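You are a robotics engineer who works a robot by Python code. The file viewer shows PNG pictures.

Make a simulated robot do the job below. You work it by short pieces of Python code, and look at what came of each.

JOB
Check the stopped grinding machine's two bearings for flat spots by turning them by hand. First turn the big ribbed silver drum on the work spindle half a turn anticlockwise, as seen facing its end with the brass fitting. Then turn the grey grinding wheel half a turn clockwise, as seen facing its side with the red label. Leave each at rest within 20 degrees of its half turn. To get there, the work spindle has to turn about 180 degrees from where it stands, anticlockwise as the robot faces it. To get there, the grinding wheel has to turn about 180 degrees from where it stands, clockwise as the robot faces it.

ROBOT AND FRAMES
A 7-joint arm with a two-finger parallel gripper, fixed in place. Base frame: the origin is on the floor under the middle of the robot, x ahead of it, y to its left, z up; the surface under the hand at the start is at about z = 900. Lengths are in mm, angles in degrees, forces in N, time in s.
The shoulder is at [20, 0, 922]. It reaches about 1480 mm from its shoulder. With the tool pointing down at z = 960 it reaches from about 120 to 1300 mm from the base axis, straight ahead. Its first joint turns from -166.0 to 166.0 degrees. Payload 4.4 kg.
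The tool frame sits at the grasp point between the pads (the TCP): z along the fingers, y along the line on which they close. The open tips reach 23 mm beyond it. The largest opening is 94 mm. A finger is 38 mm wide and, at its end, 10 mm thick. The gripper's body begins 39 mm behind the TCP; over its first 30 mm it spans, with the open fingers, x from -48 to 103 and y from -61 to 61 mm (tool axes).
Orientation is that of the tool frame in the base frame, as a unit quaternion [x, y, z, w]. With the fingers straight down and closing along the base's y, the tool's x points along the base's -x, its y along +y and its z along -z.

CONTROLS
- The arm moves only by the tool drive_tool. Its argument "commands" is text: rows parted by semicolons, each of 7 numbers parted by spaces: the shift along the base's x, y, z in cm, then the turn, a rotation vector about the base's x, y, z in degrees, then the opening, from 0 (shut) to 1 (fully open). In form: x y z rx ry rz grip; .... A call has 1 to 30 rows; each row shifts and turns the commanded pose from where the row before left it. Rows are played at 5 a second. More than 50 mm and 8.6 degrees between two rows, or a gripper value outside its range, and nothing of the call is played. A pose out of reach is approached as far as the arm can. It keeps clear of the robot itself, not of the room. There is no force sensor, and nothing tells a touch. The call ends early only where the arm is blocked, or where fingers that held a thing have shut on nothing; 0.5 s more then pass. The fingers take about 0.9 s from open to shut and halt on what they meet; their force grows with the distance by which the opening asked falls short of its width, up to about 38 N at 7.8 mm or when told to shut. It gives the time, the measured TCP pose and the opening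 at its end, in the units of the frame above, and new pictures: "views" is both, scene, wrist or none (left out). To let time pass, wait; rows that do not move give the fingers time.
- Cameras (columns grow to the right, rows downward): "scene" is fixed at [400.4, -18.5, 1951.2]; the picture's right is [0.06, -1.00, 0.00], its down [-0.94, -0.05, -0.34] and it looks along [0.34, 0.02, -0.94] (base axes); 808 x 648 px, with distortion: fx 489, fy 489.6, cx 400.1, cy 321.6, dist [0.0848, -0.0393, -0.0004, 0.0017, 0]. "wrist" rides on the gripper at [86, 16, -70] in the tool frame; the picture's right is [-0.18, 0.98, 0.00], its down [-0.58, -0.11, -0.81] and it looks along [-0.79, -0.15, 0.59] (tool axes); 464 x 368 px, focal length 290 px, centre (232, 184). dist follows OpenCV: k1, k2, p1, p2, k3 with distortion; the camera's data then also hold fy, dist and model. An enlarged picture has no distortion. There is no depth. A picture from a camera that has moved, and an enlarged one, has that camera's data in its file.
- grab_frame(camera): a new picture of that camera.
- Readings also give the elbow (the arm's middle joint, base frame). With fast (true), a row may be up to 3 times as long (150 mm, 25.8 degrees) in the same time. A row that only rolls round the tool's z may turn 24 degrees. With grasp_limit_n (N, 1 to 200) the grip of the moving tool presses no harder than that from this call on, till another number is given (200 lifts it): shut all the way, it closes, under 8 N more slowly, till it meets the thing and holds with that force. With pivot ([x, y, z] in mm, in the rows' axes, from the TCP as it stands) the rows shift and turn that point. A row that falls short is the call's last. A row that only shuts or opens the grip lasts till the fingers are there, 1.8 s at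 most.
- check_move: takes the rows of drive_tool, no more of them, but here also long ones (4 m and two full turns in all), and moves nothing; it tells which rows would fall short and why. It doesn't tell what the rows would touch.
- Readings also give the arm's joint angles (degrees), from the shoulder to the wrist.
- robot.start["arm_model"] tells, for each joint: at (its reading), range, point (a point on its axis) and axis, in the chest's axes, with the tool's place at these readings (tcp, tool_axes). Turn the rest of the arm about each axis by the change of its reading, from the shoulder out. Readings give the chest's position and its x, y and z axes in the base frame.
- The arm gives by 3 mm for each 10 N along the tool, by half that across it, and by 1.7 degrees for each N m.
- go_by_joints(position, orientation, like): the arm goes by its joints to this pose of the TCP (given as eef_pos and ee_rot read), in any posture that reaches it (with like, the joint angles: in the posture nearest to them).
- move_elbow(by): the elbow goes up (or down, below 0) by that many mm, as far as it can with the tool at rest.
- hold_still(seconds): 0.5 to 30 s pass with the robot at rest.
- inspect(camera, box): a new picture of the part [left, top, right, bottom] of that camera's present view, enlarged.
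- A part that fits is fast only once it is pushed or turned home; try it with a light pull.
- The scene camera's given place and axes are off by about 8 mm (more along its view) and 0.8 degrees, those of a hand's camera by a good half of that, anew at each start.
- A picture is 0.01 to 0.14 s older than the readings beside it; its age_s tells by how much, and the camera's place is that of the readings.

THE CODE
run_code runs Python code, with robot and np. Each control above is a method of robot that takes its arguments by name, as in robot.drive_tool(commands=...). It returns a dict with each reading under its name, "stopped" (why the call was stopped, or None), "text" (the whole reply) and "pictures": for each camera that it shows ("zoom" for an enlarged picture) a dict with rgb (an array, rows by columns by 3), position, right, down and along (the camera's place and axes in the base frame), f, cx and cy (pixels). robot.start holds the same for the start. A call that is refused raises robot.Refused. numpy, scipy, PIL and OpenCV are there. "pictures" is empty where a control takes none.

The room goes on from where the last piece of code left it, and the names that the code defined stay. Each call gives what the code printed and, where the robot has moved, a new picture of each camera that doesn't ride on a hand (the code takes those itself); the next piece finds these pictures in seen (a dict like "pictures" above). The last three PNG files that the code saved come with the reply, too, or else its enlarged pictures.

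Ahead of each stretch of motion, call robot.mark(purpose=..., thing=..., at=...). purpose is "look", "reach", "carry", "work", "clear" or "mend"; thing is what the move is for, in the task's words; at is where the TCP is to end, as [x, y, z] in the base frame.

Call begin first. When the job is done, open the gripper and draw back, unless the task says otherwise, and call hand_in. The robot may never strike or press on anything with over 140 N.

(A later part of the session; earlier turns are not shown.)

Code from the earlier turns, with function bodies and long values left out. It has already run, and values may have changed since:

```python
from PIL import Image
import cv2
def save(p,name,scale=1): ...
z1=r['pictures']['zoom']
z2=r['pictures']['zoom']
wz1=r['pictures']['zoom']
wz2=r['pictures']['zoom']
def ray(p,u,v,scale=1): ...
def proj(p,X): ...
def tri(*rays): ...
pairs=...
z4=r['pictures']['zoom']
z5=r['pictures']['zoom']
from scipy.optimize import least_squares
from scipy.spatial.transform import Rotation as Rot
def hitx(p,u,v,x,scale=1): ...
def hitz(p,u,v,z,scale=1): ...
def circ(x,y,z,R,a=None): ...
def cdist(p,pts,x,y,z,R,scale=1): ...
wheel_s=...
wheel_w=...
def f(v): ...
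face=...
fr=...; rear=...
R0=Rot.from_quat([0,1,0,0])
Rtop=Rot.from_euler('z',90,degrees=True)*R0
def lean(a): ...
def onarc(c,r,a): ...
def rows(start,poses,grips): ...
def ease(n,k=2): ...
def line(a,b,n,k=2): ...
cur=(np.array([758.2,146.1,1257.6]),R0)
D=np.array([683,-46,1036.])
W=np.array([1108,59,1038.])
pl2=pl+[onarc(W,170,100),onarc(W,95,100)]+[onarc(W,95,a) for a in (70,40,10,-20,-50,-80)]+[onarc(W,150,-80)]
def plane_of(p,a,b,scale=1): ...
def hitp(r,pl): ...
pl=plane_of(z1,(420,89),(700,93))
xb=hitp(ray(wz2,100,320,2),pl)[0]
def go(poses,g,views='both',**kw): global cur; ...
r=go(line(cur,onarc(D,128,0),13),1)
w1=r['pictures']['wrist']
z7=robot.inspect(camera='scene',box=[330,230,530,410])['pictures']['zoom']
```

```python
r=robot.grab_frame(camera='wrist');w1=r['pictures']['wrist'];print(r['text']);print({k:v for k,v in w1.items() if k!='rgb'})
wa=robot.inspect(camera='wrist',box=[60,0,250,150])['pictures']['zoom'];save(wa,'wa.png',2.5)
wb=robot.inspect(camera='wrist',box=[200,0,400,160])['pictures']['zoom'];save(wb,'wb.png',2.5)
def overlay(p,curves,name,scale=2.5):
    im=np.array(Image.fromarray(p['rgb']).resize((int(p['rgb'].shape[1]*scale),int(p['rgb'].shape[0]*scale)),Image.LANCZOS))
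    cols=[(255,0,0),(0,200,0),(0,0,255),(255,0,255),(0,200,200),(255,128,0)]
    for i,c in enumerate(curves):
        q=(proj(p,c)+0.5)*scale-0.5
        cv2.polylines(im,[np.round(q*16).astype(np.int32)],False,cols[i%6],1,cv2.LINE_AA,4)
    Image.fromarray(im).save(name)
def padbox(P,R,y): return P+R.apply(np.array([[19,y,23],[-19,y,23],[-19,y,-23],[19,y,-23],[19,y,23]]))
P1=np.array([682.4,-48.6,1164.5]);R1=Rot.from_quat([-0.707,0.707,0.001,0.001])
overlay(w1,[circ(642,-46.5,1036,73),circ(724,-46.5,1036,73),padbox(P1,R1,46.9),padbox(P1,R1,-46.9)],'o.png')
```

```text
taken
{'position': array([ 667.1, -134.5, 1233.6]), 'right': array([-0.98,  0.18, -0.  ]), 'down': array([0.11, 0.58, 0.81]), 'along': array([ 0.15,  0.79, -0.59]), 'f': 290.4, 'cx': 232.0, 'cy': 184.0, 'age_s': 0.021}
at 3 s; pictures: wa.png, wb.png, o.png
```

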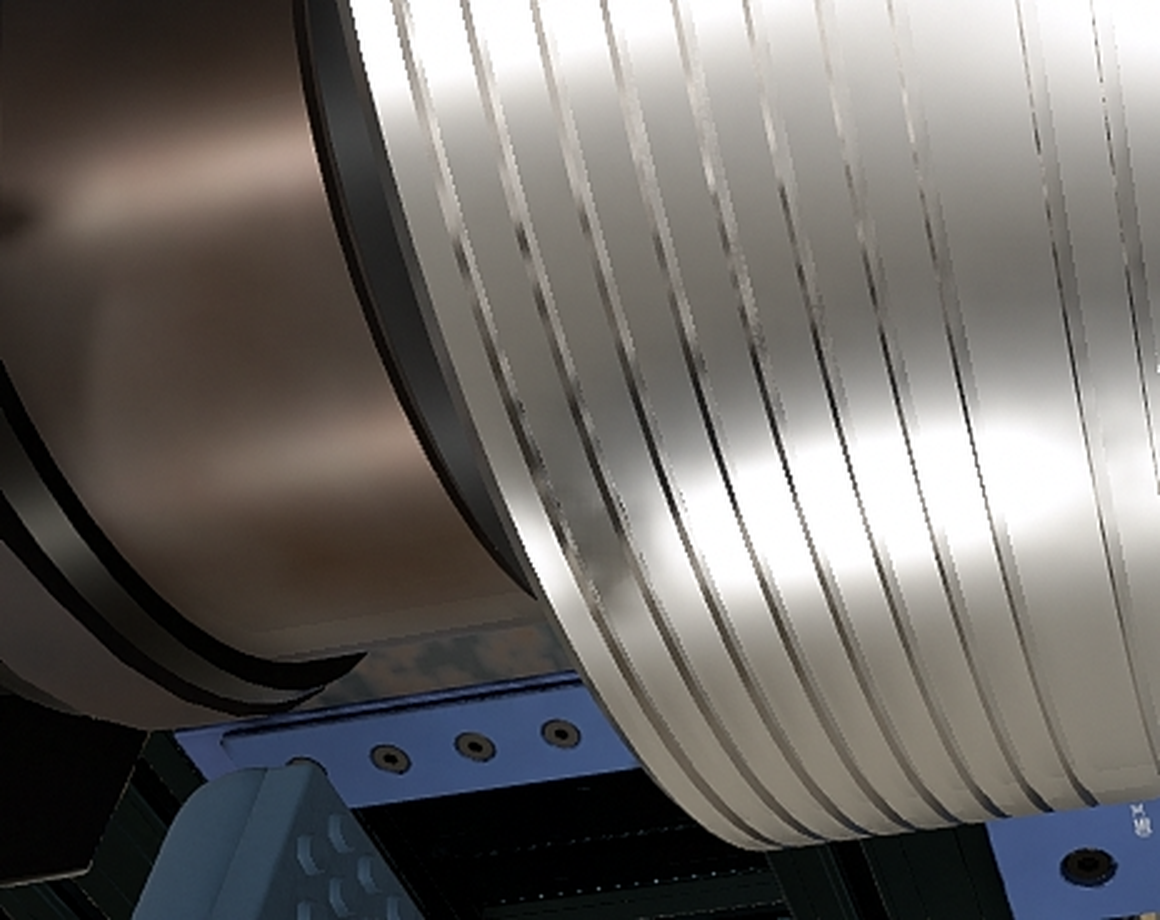

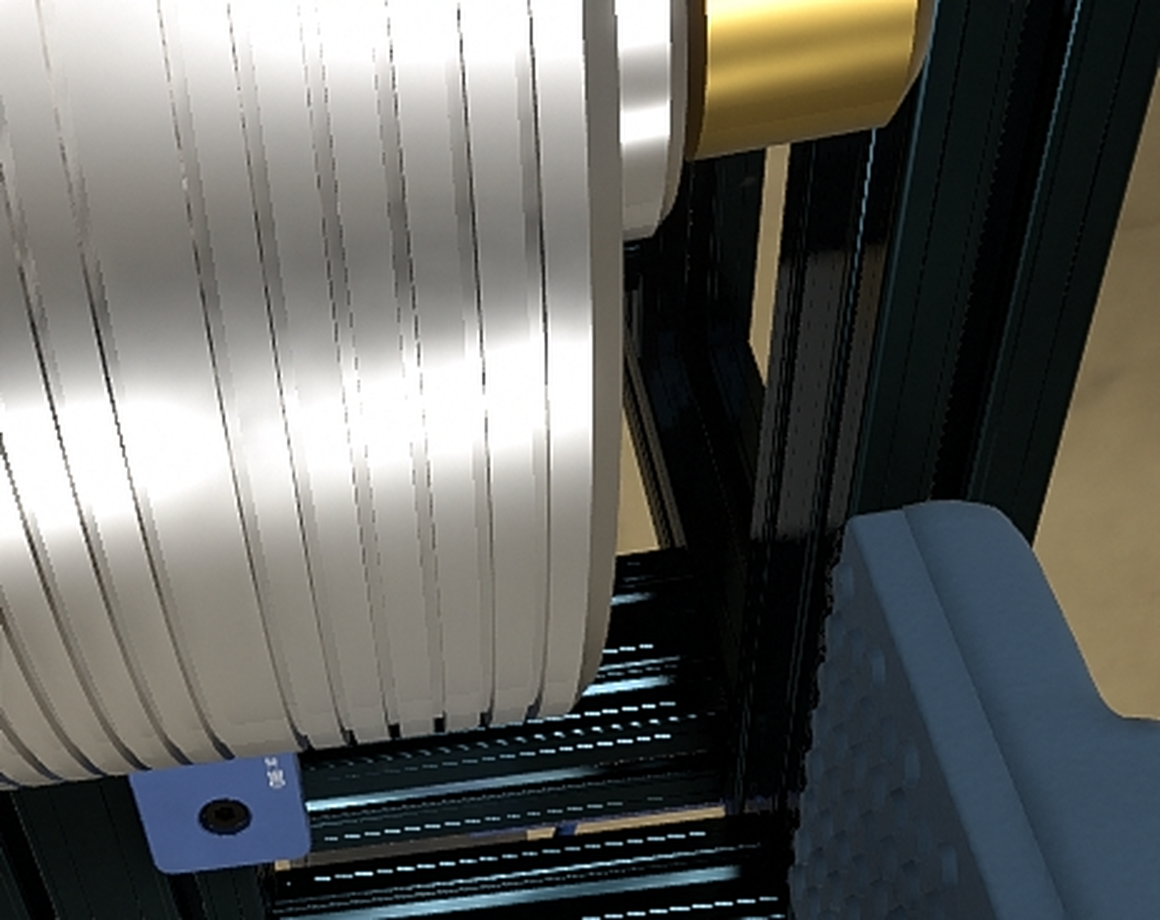

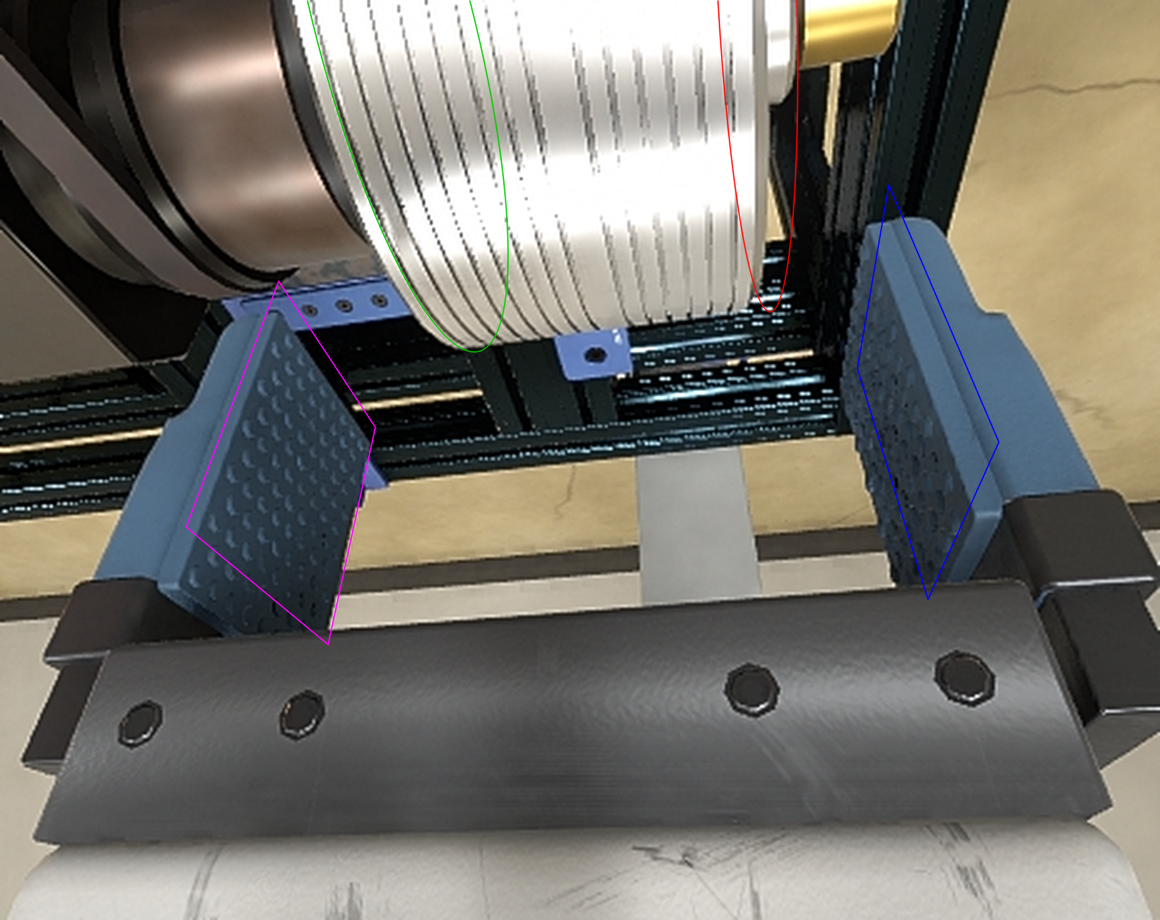

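```python
def adj(p,e):
    A=np.stack([p['right'],p['down'],p['along']],1)
    B=A@Rot.from_rotvec(e[3:],degrees=True).as_matrix()
    q=dict(p);q['position']=np.array(p['position'])+A@e[:3];q['right'],q['down'],q['along']=B.T
    return q
def isw(p): return p['position'][2]<1800
def un(uv,sc): return (np.array(uv,float)+0.5)/sc-0.5
pts={k:[(a[0],un(a[1:],1)),(b[0],un(b[1:],2))] for k,(a,b) in pairs.items()}
pts['blue screw 1'].append((wa,un((561,734),2.5)))
pts['blue screw 2'].append((wa,un((475,746),2.5)))
pts['blue screw 3'].append((wa,un((390,759),2.5)))
pts['sensor screw']=[(z5,un((216,402),1.5)),(z7,un((97,632),1.5))]
del pts['sensor screw']
names=list(pts)
X0=np.array([tri(*[ray(p,*uv) for p,uv in pts[k]])[0] for k in names])
rear_w=[(351,0),(384,150),(428,300),(483,450),(545,590),(610,715),(680,807),(725,842)]
rearf_w=[(338,0),(372,150),(417,300),(474,450)]
fr_w=[(583,0),(590,200),(593,400),(590,580),(582,680)]
face_w=[(614,0),(622,200),(622,400),(616,560),(605,650)]
sil_w=[(wa,(800,844)),(wa,(1000,820)),(wb,(150,769)),(wb,(370,740)),(wb,(560,714))]
sym=[((140,724),(964,677),None),((301,714),(752,689),None),((280,314),(868,228),47.2),((178,588),(975,517),47.2),((369,447),(843,385),47.2),((34,838),(1111,806),None),((108,652),(1022,581),None)]
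S0=[]
for a,b,y in sym:
    o,d=ray(w1,*a,2.5);o=R1.inv().apply(o-P1);d=R1.inv().apply(d);m=np.array([1,-1,1])
    o2,d2=ray(w1,*b,2.5);o2=R1.inv().apply(o2-P1);d2=R1.inv().apply(d2)
    S0.append(tri((o*m,d*m),(o2,d2))[0])
S0=np.array(S0);print(S0)
def yawcam(p,yaw):  # express camera in the machine's frame (turned about drum centre)
    Q=Rot.from_euler('z',-yaw,degrees=True);c=np.array([688,-46,0.])
    q=dict(p);q['position']=Q.apply(p['position']-c)+c
    for k in('right','down','along'):q[k]=Q.apply(np.array(p[k]))
    return q
def res(v,show=False):
    es,ew=v[:6],v[6:12];yc,zc,R,Rf,xff,xfe,xre,xrf,yaw,wx,wy,wz,wR=v[12:25]
    X=v[25:25+X0.size].reshape(-1,3);S=v[25+X0.size:].reshape(-1,3)
    C=lambda p:yawcam(adj(p,ew if isw(p) else es),yaw)
    sg=lambda p:(0.0022 if isw(p) else 0.0006)*p['f']
    o={}
    o['prior']=np.r_[es[:3]/[4,4,7],es[3:]/0.46,ew[:3]/[2.4,2.4,3.5],ew[3:]/0.27,yaw/3,(wR-100)/1.5]
    o['pts']=np.concatenate([(proj(C(p),X[i])[0]-uv)/sg(p) for i,k in enumerate(names) for p,uv in pts[k]])
    o['drum s']=np.r_[cdist(C(z4),face,xff,yc,zc,Rf,1.5),cdist(C(z4),rear,xre,yc,zc,R,1.5),cdist(C(z4),fr,xfe,yc,zc,R,1.5)]/sg(z4)
    o['drum w']=np.r_[cdist(C(wa),rear_w,xre,yc,zc,R,2.5),cdist(C(wa),rearf_w,xrf,yc,zc,Rf,2.5),cdist(C(wb),fr_w,xfe,yc,zc,R,2.5),cdist(C(wb),face_w,xff,yc,zc,Rf,2.5)]/sg(wa)
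    l=[]
    for p,uv in sil_w:
        oo,d=ray(C(p),*uv,2.5);n=np.cross(d,[1,0,0]);n/=np.linalg.norm(n);l.append((abs((oo-[0,yc,zc])@n)-R)/0.5)
    o['sil']=np.array(l)
    o['wheel']=np.r_[cdist(C(z2),wheel_s,wx,wy,wz,wR)/2.5,cdist(C(wz1),wheel_w,wx,wy,wz,wR,2)/2.5]
    o['struct']=np.r_[X[0,1:]-X[1,1:],X[2,1:]-X[4,1:],X[2,[0,2]]-X[3,[0,2]],X[2,0]-X[5,0],X[6,1:]-X[7,1:],X[6,1:]-X[8,1:],X[6,1:]-X[9,1:],(X[2,1]+X[3,1])/2-yc,X[10,0]-wx,X[11,0]-wx,X[12,1:]-[wy,wz]]/0.4
    l=[];c=adj(w1,ew)
    for (a,b,y),s in zip(sym,S):
        l+=list(proj(c,P1+R1.apply(s*[1,-1,1]))[0]-un(a,2.5))+list(proj(c,P1+R1.apply(s))[0]-un(b,2.5))
        if y:l.append((s[1]-y)/0.6)
    l+=list((S[0,[0,2]]-S[1,[0,2]])/0.2)+[(S[2,2]-23)/1.,(S[4,2]-23)/1.,(S[2,0]+S[4,0])/1.5]
    o['sym']=np.array(l)
    if show:
        for k in o:print(k,np.sqrt((o[k]**2).mean()).round(2),np.abs(o[k]).max().round(2))
        print('es',es,'ew',ew);print('yc,zc,R,Rf,xff,xfe,xre,xrf,yaw',v[12:21]);print('wheel',v[21:25]);print(X);print(S)
    return np.concatenate(list(o.values()))
v0=np.r_[np.zeros(12),-46.5,1036,73,70.5,645,648,728,731,0,1100,59,1038,100,X0.ravel(),S0.ravel()]
sol=least_squares(res,v0,loss='soft_l1',diff_step=None,max_nfev=40);res(sol.x,True)
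cov=np.linalg.inv(sol.jac.T@sol.jac);print('sd',np.sqrt(np.diag(cov))[:25])
```

```text
[[ 31.48  32.49 -51.29]
 [ 31.58  17.85 -51.29]
 [ 23.19  40.53   9.2 ]
 [ 24.59  39.78 -34.74]
 [ -7.16  40.37   8.67]
 [ 31.1   38.74 -59.71]
 [ 31.3   38.65 -44.41]]
prior 0.78 1.39
pts 0.36 1.03
drum s 0.38 1.17
drum w 0.31 0.66
sil 0.25 0.4
wheel 0.65 1.84
struct 0.16 0.35
sym 0.36 1.36
es [-0.88  2.38  0.43  0.22  0.09  0.04] ew [ 2.06 -3.34 -4.65  0.26 -0.21 -0.09]
yc,zc,R,Rf,xff,xfe,xre,xrf,yaw [ -47.18 1027.01   73.65   70.95  642.63  645.45  728.19  730.26   -0.13]
wheel [1108.65   59.98 1026.31  101.96]
[[ 851.51    3.62 1069.91]
 [ 899.71    3.51 1069.92]
 [ 830.23   -4.62 1077.52]
 [ 830.21  -89.47 1077.49]
 [ 930.57   -4.69 1077.61]
 [ 830.32    9.56 1059.12]
 [ 835.04  121.68  905.14]
 [ 857.05  121.71  905.13]
 [ 879.39  121.72  905.14]
 [ 901.69  121.75  905.15]
 [1108.66   67.69 1081.64]
 [1108.67   42.05  972.04]
 [1086.42   59.87 1026.28]]
[[ 26.78  38.56 -47.7 ]
 [ 26.79  21.22 -47.68]
 [ 18.22  47.45  22.89]
 [ 18.94  47.07 -28.17]
 [-17.69  47.39  22.92]
 [ 26.21  46.03 -57.69]
 [ 26.86  45.7  -39.65]]
sd [3.25 2.08 3.2  0.13 0.17 0.22 0.49 0.98 1.14 0.2  0.18 0.11 0.69 1.33
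 0.49 0.44 0.32 0.31 0.35 0.43 0.23 1.99 1.03 2.51 0.56]
at 3 s; pictures: none, as the robot has not moved
```

```python
es,ew=sol.x[:6],sol.x[6:12]
D=np.array([687.0,-46.5,1027.])
robot.mark(purpose='reach',thing='ribbed silver drum',at=[687,-46.5,1102])
r=go(line(cur,onarc(D,100,0),3,1),1)
w2=r['pictures']['wrist'];P2=np.array(r['eef_pos']);R2=Rot.from_quat(r['ee_rot'])
def padbox(P,R,y): return P+R.apply(np.array([[18.2,y,23],[-18,y,23],[-19,y,-28],[19,y,-28],[18.2,y,23]]))
Pn=P2+[0,0,-25]
overlay(adj(w2,ew),[circ(642.6,-47.2,1027,70.95),circ(730.3,-47.2,1027,70.95),padbox(P2,R2,46.9),padbox(P2,R2,-46.9),padbox(Pn,R2,46.9),padbox(Pn,R2,-46.9)],'o.png')
save(w2,'w2.png',2.5)
```

```text
time_s: 4.1
eef_pos: [686.9, -48.5, 1126.9]
ee_rot: [-0.706, 0.708, 0.001, 0.001]
gripper_width: 93.8
joint angles: [4.2, -4.2, 18.3, 106.2, 0.2, 59.7, -94.2]
elbow: [126.3, -8.3, 1578.7]
joints allow a turn about the tool's z of: [260.0, -70.0]
chest position: [-0.5, 0.0, 923.3]
chest axes: [[1.0, 0.0, 0.0], [0.0, 1.0, 0.0], [0.0, 0.0, 1.0]]
stopped None
cmd [ 687.   -46.5 1127. ] err [-0.1 -2.  -0.1] [ 0.16 -0.   -0.16]
at 4 s; pictures: scene, o.png, w2.png
```

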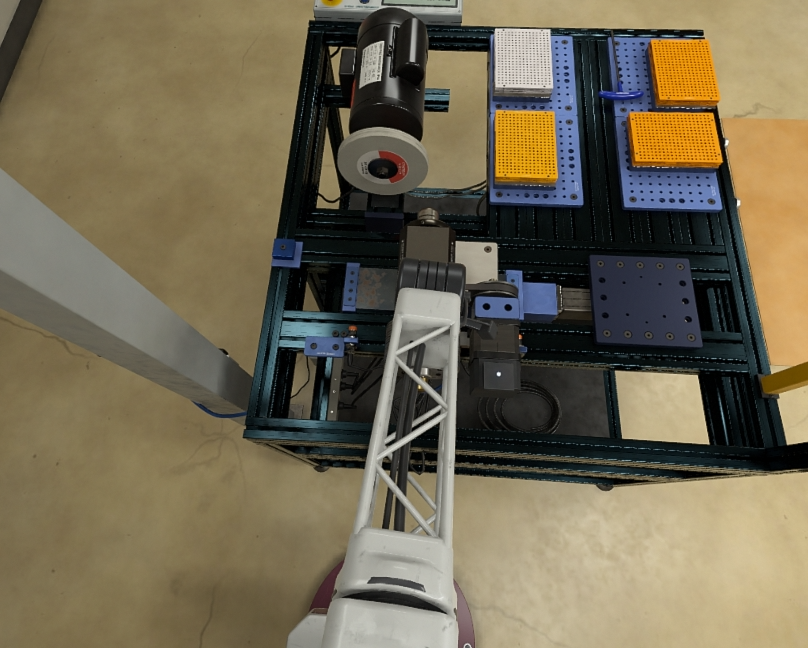

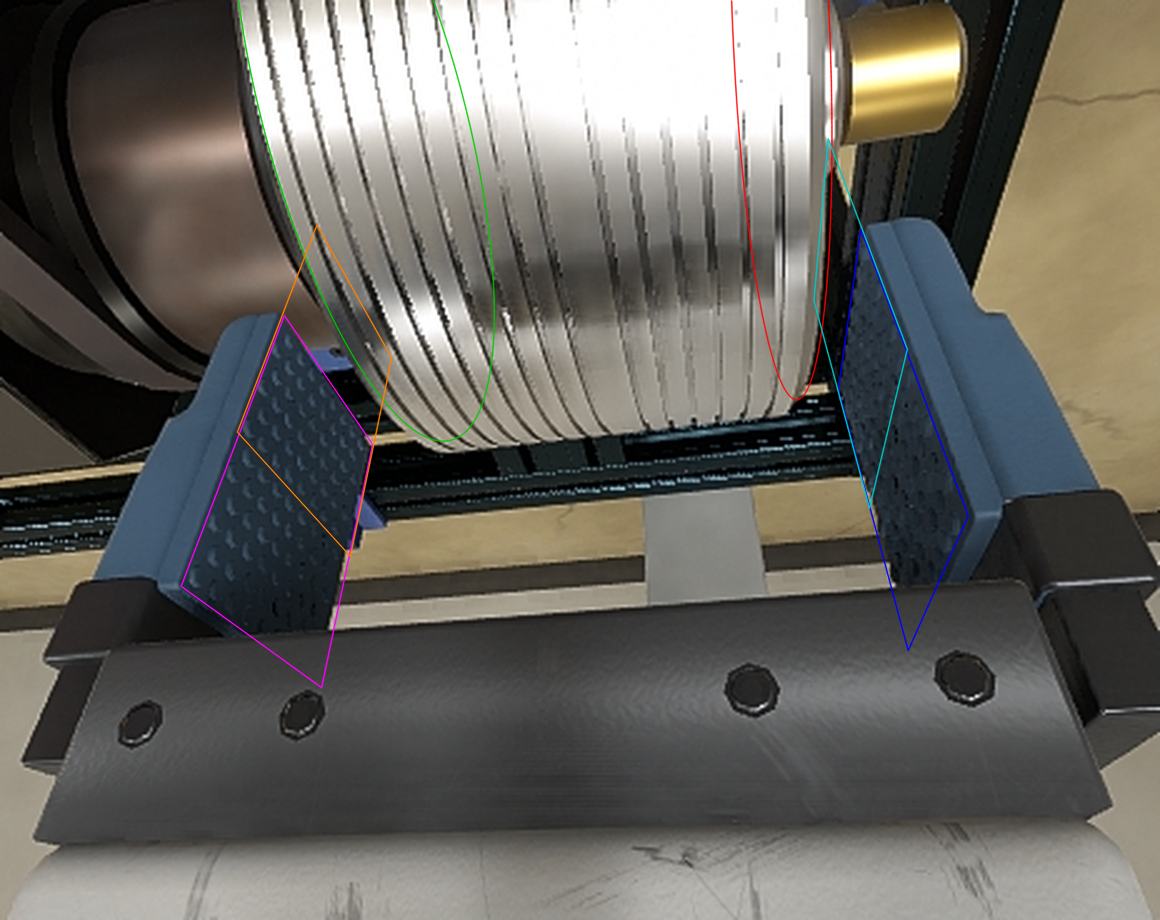

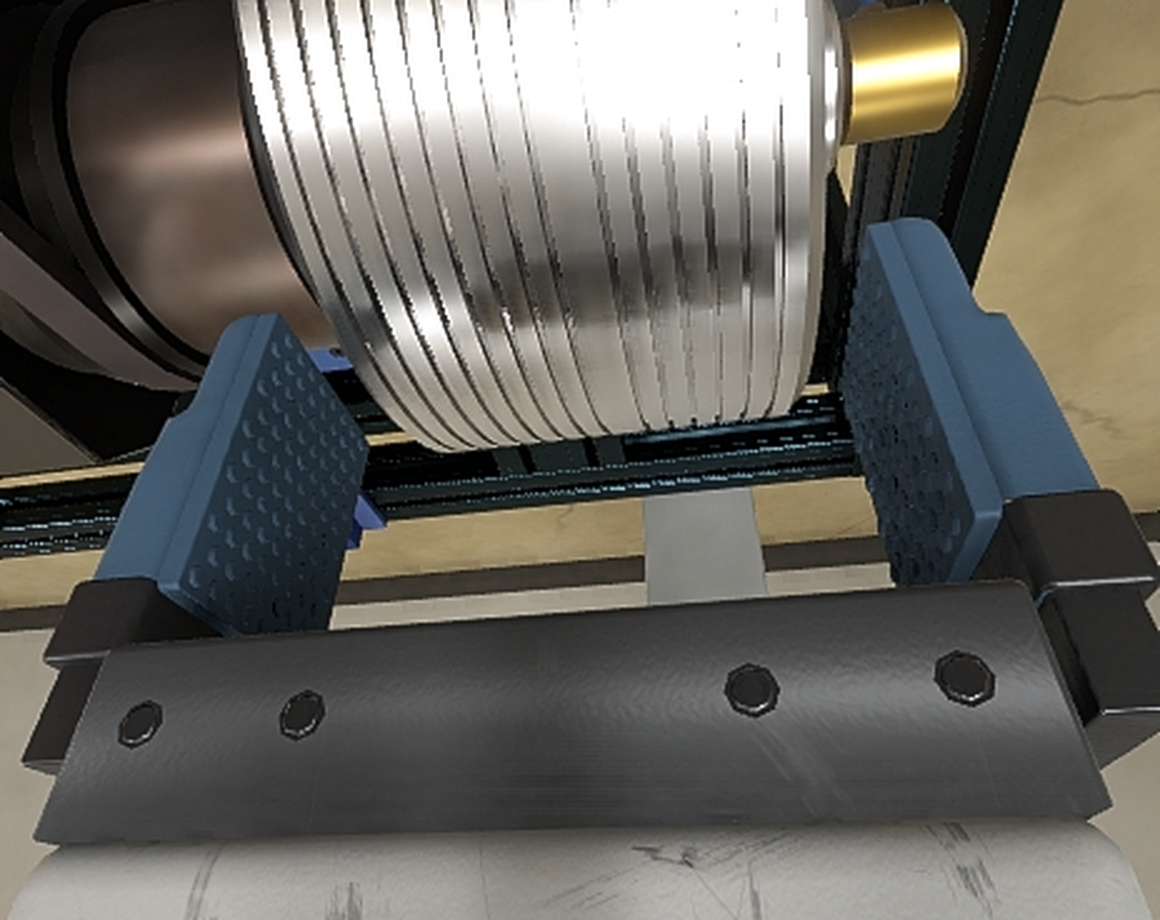

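```python
ps=line(cur,onarc(D,75,0),4,1)
r=go(ps+[ps[-1]],[1,1,1,1,0])
w3=r['pictures']['wrist'];save(w3,'w3.png',2.5)
z8=robot.inspect(camera='scene',box=[350,190,550,410])['pictures']['zoom'];save(z8,'z8.png',1.5)
```

```text
time_s: 6.2
eef_pos: [687.7, -48.0, 1101.7]
ee_rot: [-0.707, 0.707, 0.001, 0.001]
gripper_width: 86.5
joint angles: [4.2, -3.7, 19.3, 106.9, 0.2, 57.6, -94.3]
elbow: [137.5, -8.6, 1573.4]
joints allow a turn about the tool's z of: [260.0, -70.0]
chest position: [-0.5, 0.0, 923.3]
chest axes: [[1.0, 0.0, 0.0], [0.0, 1.0, 0.0], [0.0, 0.0, 1.0]]
stopped None
cmd [ 687.   -46.5 1102. ] err [ 0.7 -1.5 -0.3] [ 0.16 -0.    0.  ]
at 6 s; pictures: scene, w3.png, z8.png
```

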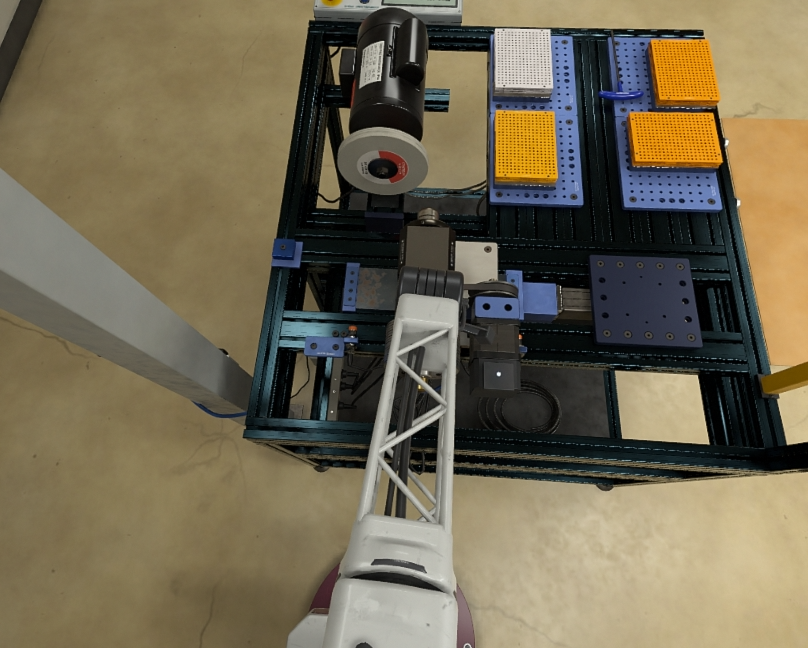

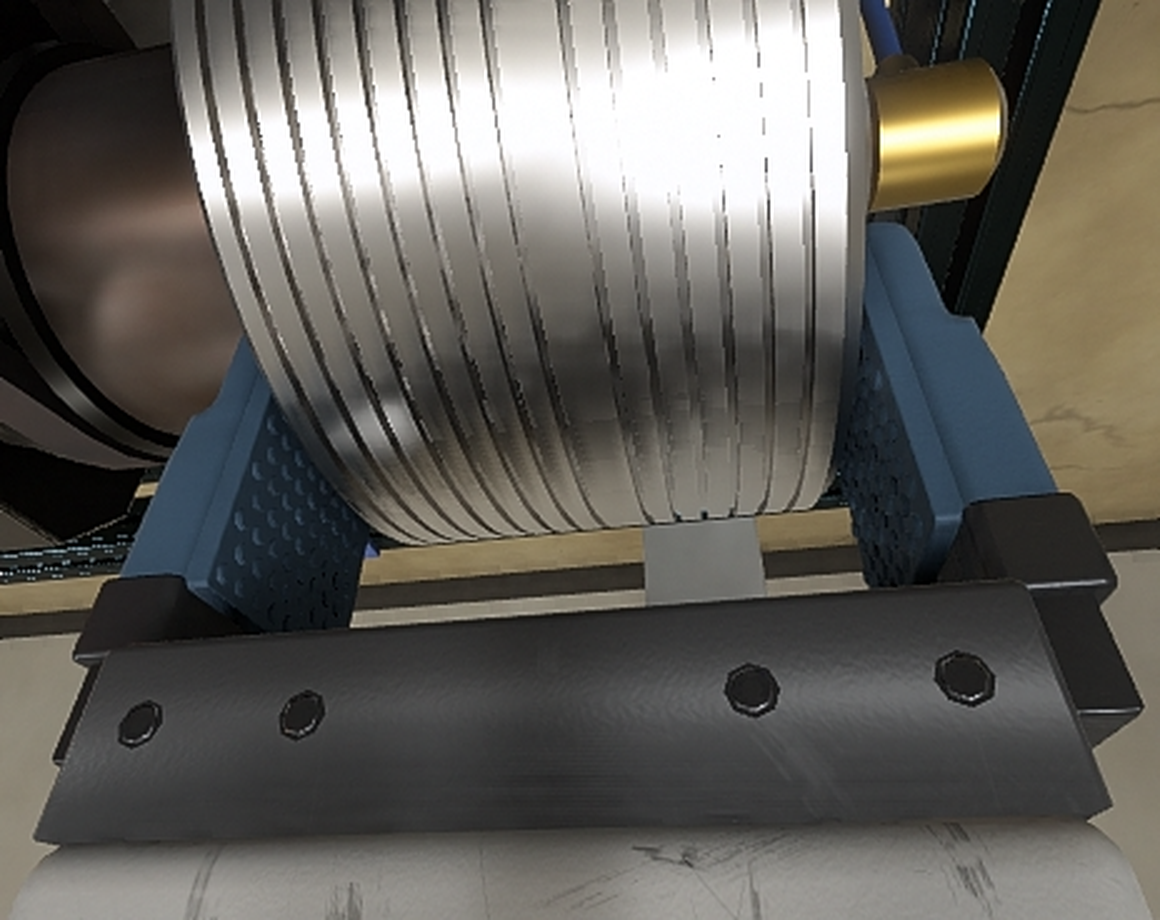

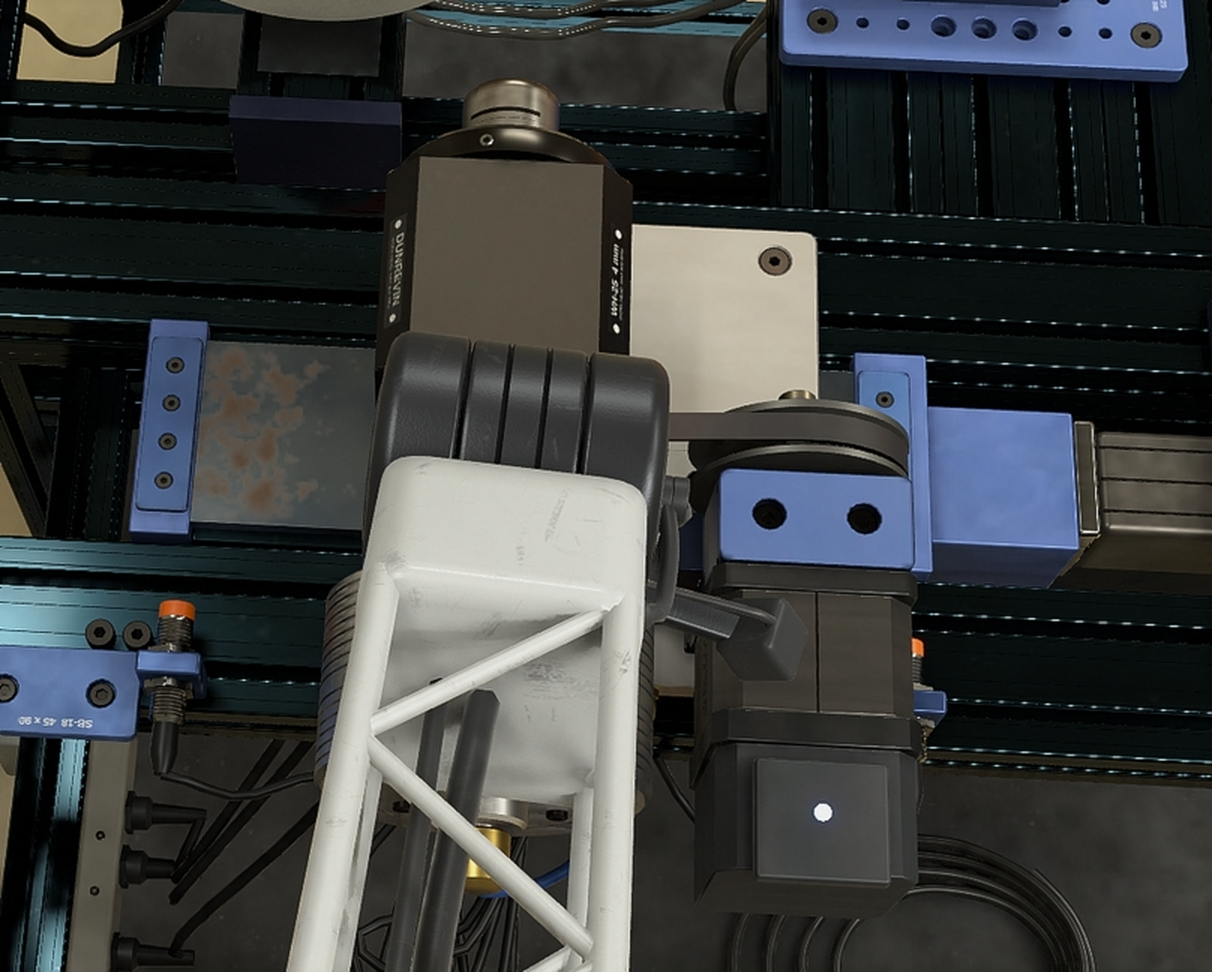

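```python
def arc(c,r,a0,a1,n,k=2): return [onarc(c,r,a0+(a1-a0)*t) for t in ease(n,k)]
D=np.array([687.3,-46.5,1027.])
ps=arc(D,75,0,90,15)
print(robot.check_move(commands=rows(cur,ps,0))['text'])
robot.mark(purpose='work',thing='ribbed silver drum',at=[float(v) for v in ps[-1][0]])
r=go(ps,0)
w4=r['pictures']['wrist'];save(w4,'w4.png',2.5)
z9=robot.inspect(camera='scene',box=[250,190,530,430])['pictures']['zoom'];save(z9,'z9.png',1.5)
z10=robot.inspect(camera='scene',box=[372,310,472,400])['pictures']['zoom'];save(z10,'z10.png',1.5)
```

```text
every row is in reach
time_s: 9.6
eef_pos: [686.6, 24.5, 1029.6]
ee_rot: [0.497, -0.496, 0.504, 0.503]
gripper_width: 86.5
joint angles: [-16.8, 7.7, 29.0, 106.8, -76.8, 100.6, -35.4]
elbow: [294.7, 82.4, 1500.5]
joints allow a turn about the tool's z of: [220.0, -140.0]
chest position: [-0.5, 0.0, 923.3]
chest axes: [[1.0, 0.0, 0.0], [0.0, 1.0, 0.0001], [0.0, -0.0001, 1.0]]
stopped None
cmd [ 687.3   28.5 1027. ] err [-0.7 -4.   2.6] [-0.8   0.    0.11]
at 10 s; pictures: scene, w4.png, z9.png, z10.png
```

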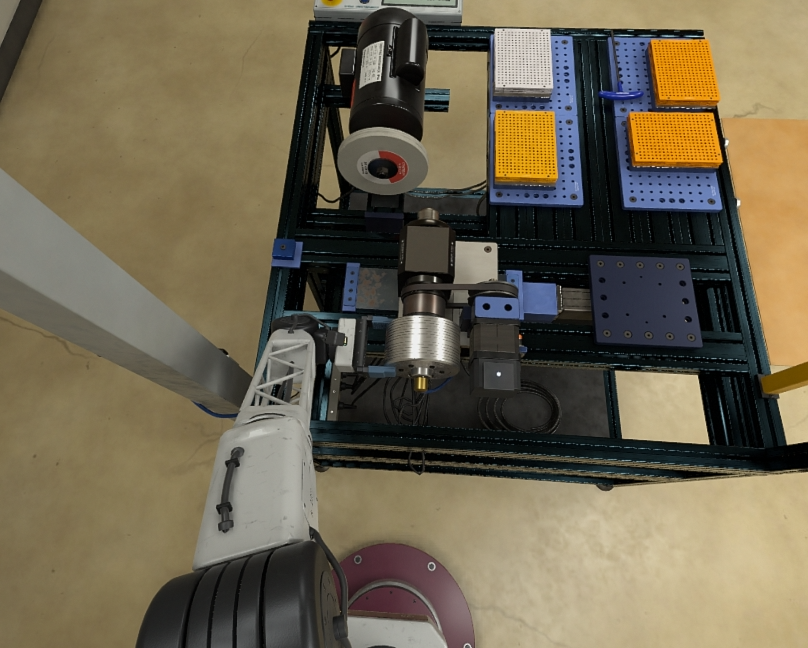

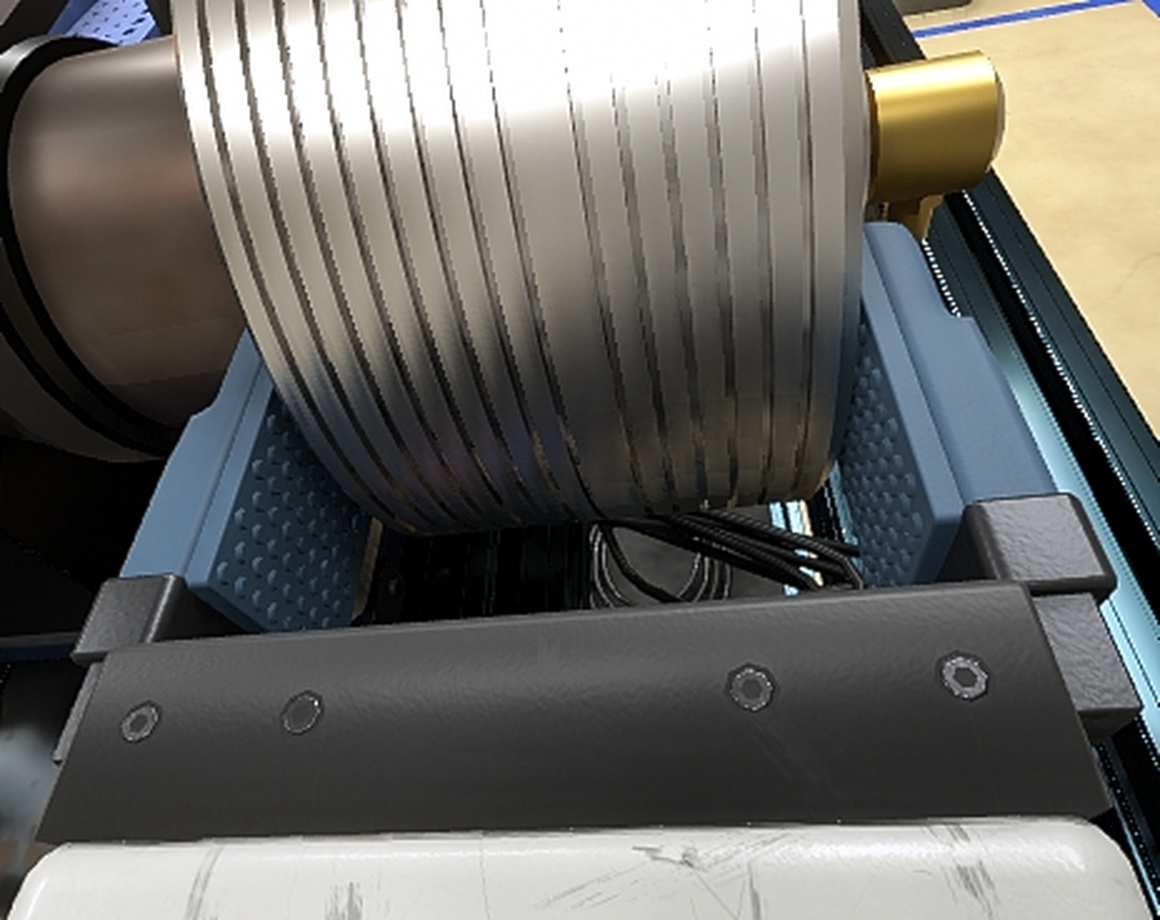

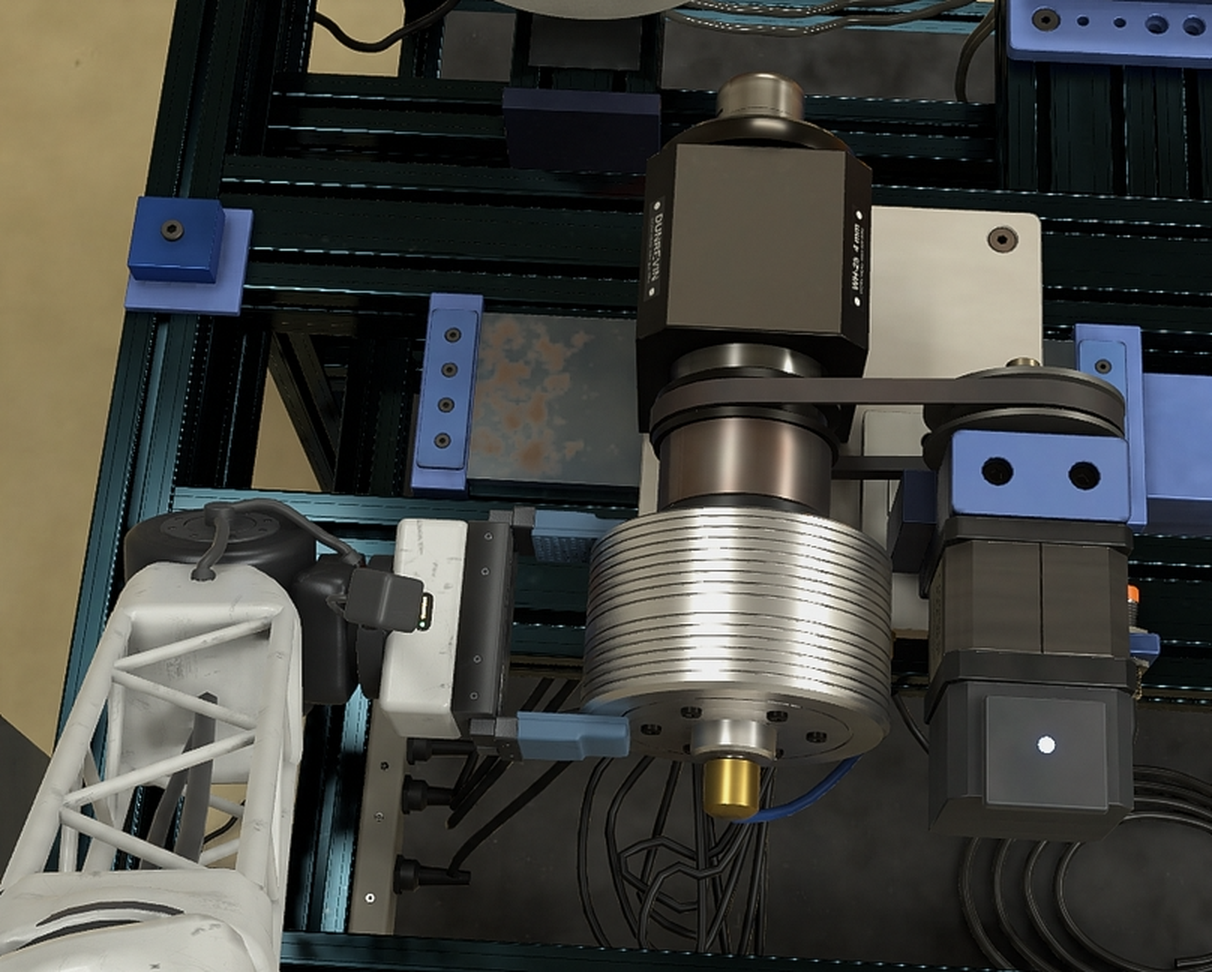

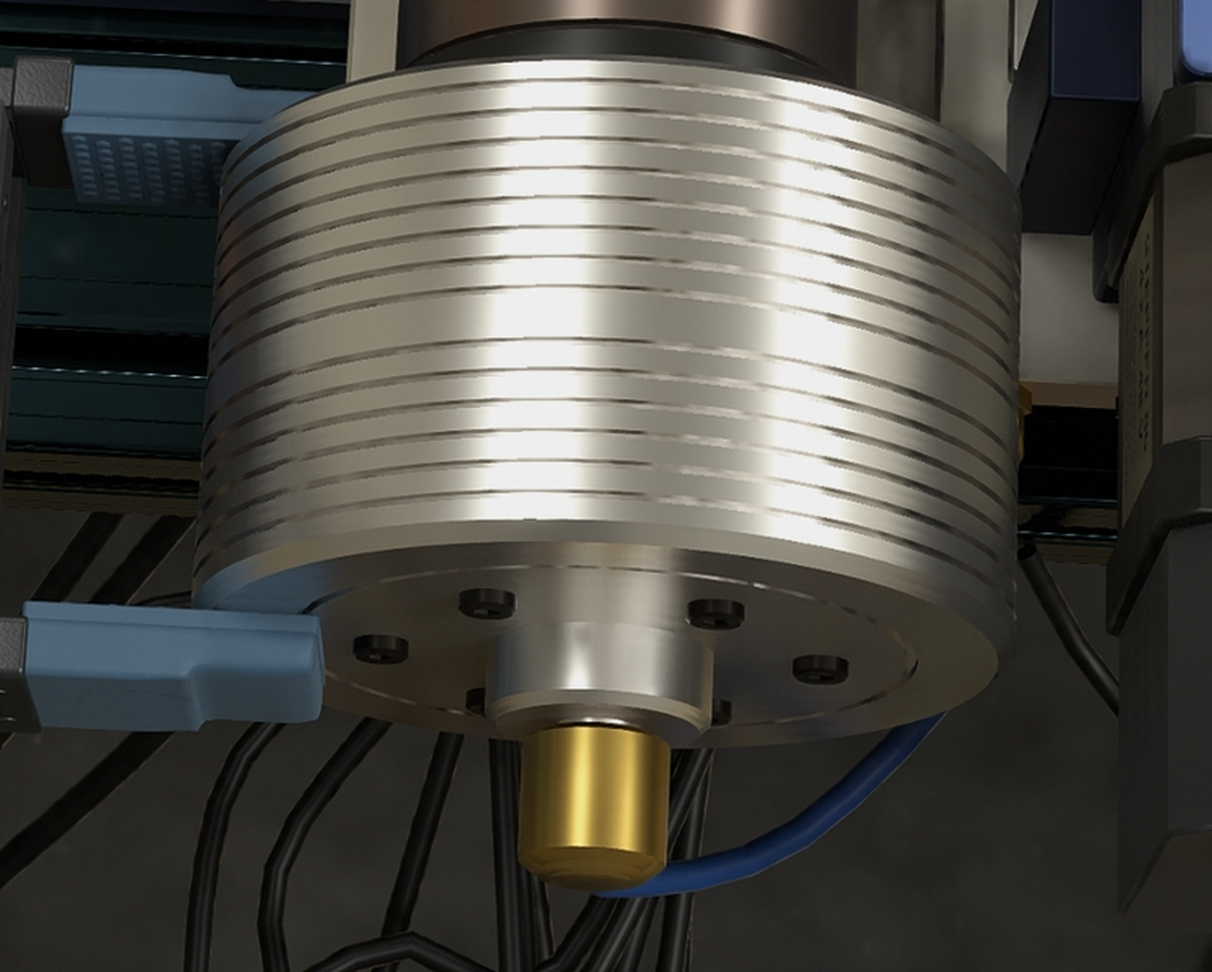

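```python
def ang(p,uv,x,c,sc):
    X=hitx(adj(p,es),*uv,x,sc);return np.degrees(np.arctan2(X[1]-c[0],X[2]-c[1])),np.hypot(X[1]-c[0],X[2]-c[1])
print([np.round(ang(z4,uv,641,(-47.2,1027),1.5),1) for uv in[(608,601),(409,620),(410,677),(783,697),(800,640)]])
print([np.round(ang(z10,uv,641,(-47.2,1027),1.5),1) for uv in[(381,649),(487,603),(716,613),(820,669)]])
A=[90,90,88,84,77,69,61,53,45,37,29,21,13,6,2,0,0,0,0]
Rr=[75,84,96,104,107,108,108,108,108,108,108,108,108,106,101,93,83,75,75]
D2=np.array([687.3,-47.5,1027.5])
ps=[cur]+[onarc(D2,b,a) for a,b in zip(A[1:],Rr[1:])]
robot.mark(purpose='reach',thing='ribbed silver drum',at=[float(v) for v in ps[-1][0]])
r=go(ps,[1]*(len(ps)-1)+[0])
w5=r['pictures']['wrist'];save(w5,'w5.png',2)
z11=robot.inspect(camera='scene',box=[372,310,472,400])['pictures']['zoom'];save(z11,'z11.png',1.5)
```

```text
[array([ 0.7, 40.4]), array([58.7, 40.5]), array([118.8,  39. ]), array([-119.2,   38.9]), array([-57.8,  40.2])]
[array([89.8, 39.5]), array([31.2, 41. ]), array([-26.8,  40.7]), array([-86.6,  39.1])]
time_s: 15.2
eef_pos: [687.5, -48.2, 1101.2]
ee_rot: [-0.707, 0.707, -0.001, -0.001]
gripper_width: 86.0
joint angles: [4.2, -4.0, 19.9, 106.5, 0.0, 57.6, -94.2]
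elbow: [139.1, -8.7, 1569.8]
joints allow a turn about the tool's z of: [260.0, -70.0]
chest position: [-0.5, 0.0, 923.3]
chest axes: [[1.0, 0.0, 0.0], [0.0, 1.0, 0.0], [0.0, 0.0, 1.0]]
stopped None
cmd [ 687.3  -47.5 1102.5] err [ 0.2 -0.7 -1.3] [-0.16  0.    0.  ]
at 15 s; pictures: scene, w5.png, z11.png
```

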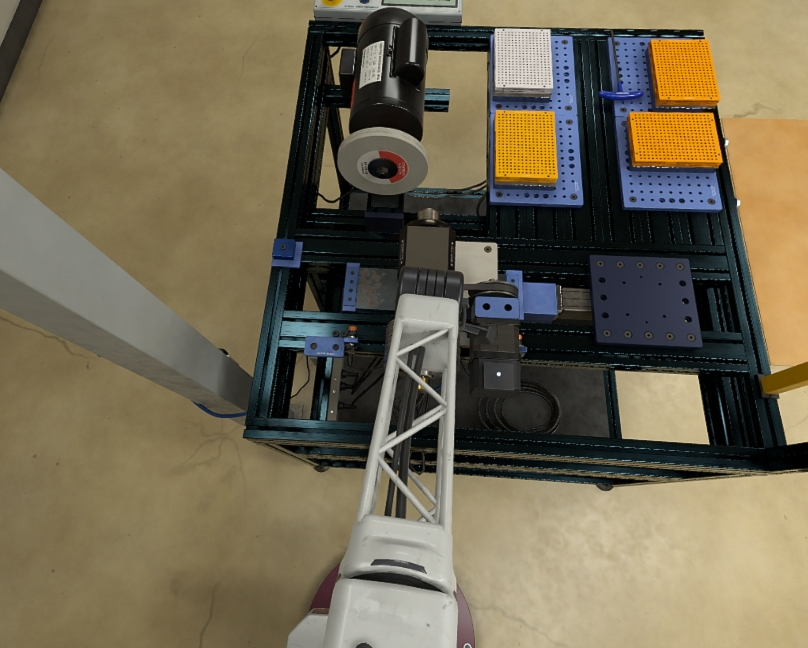

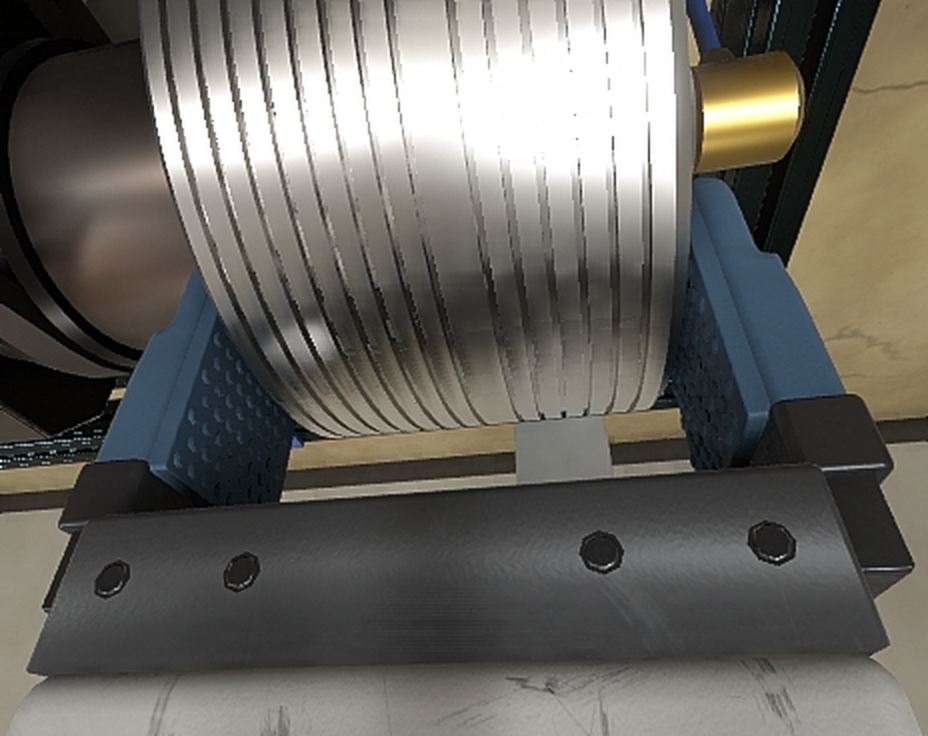

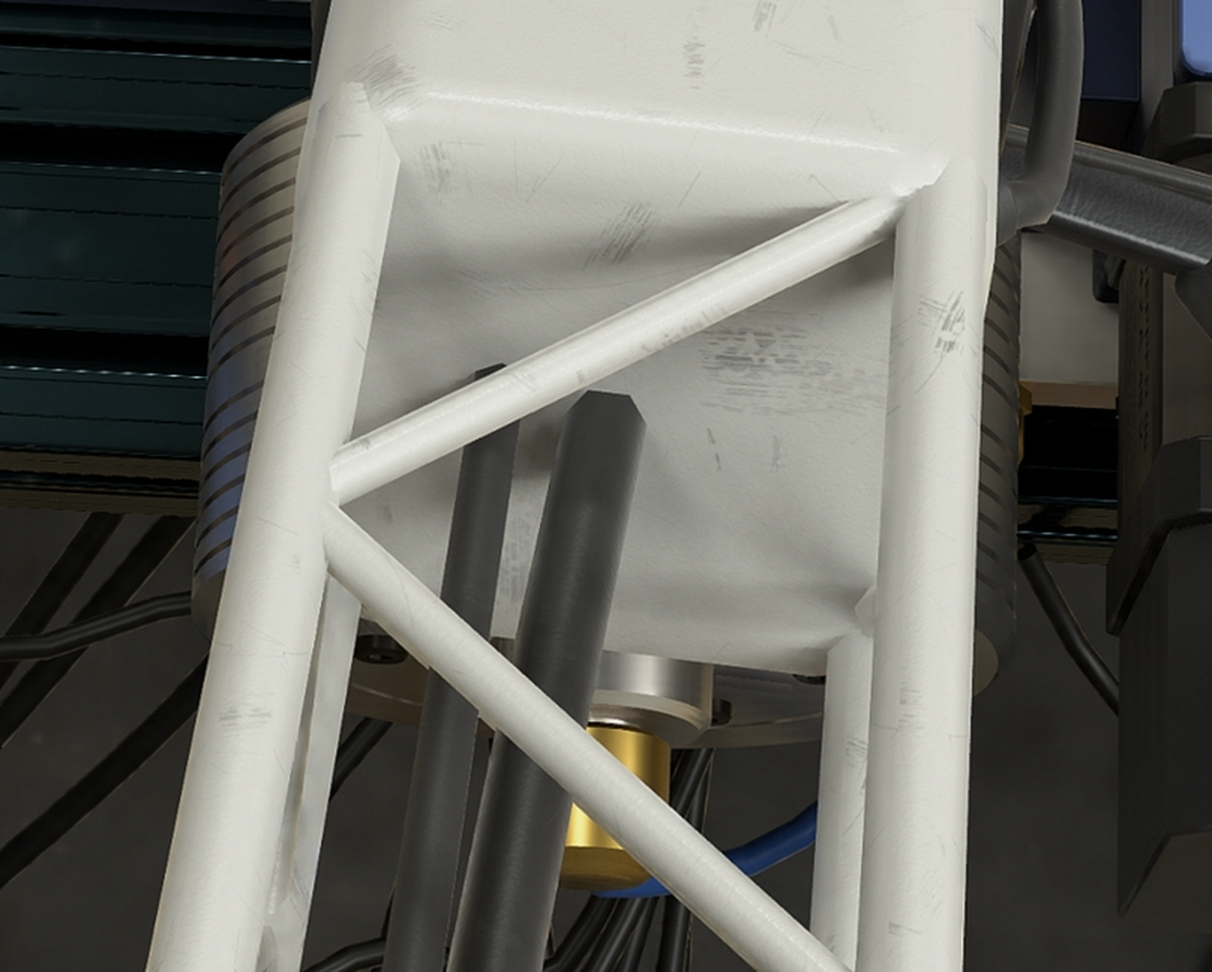

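```python
ps=[onarc(D2,75-2*t,89*t) for t in ease(15)]
robot.mark(purpose='work',thing='ribbed silver drum',at=[float(v) for v in ps[-1][0]])
r=go(ps,0)
w6=r['pictures']['wrist'];save(w6,'w6.png',2)
z12=robot.inspect(camera='scene',box=[372,310,472,400])['pictures']['zoom'];save(z12,'z12.png',1.5)
z13=robot.inspect(camera='scene',box=[260,80,540,300])['pictures']['zoom'];save(z13,'z13.png',1.5)
jd=r['joint angles']
```

```text
time_s: 18.5
eef_pos: [688.5, 23.7, 1031.2]
ee_rot: [0.5, -0.5, 0.5, 0.499]
gripper_width: 86.0
joint angles: [-16.7, 7.1, 29.4, 106.5, -76.5, 99.9, -35.7]
elbow: [288.7, 84.0, 1498.1]
joints allow a turn about the tool's z of: [220.0, -140.0]
chest position: [-0.5, 0.0, 923.3]
chest axes: [[1.0, 0.0, 0.0], [0.0, 1.0, 0.0001], [0.0, -0.0001, 1.0]]
stopped None
cmd [ 687.3    25.49 1028.77] err [ 1.2  -1.79  2.43] [-0.94 -0.06  0.06]
at 19 s; pictures: scene, w6.png, z12.png, z13.png
```

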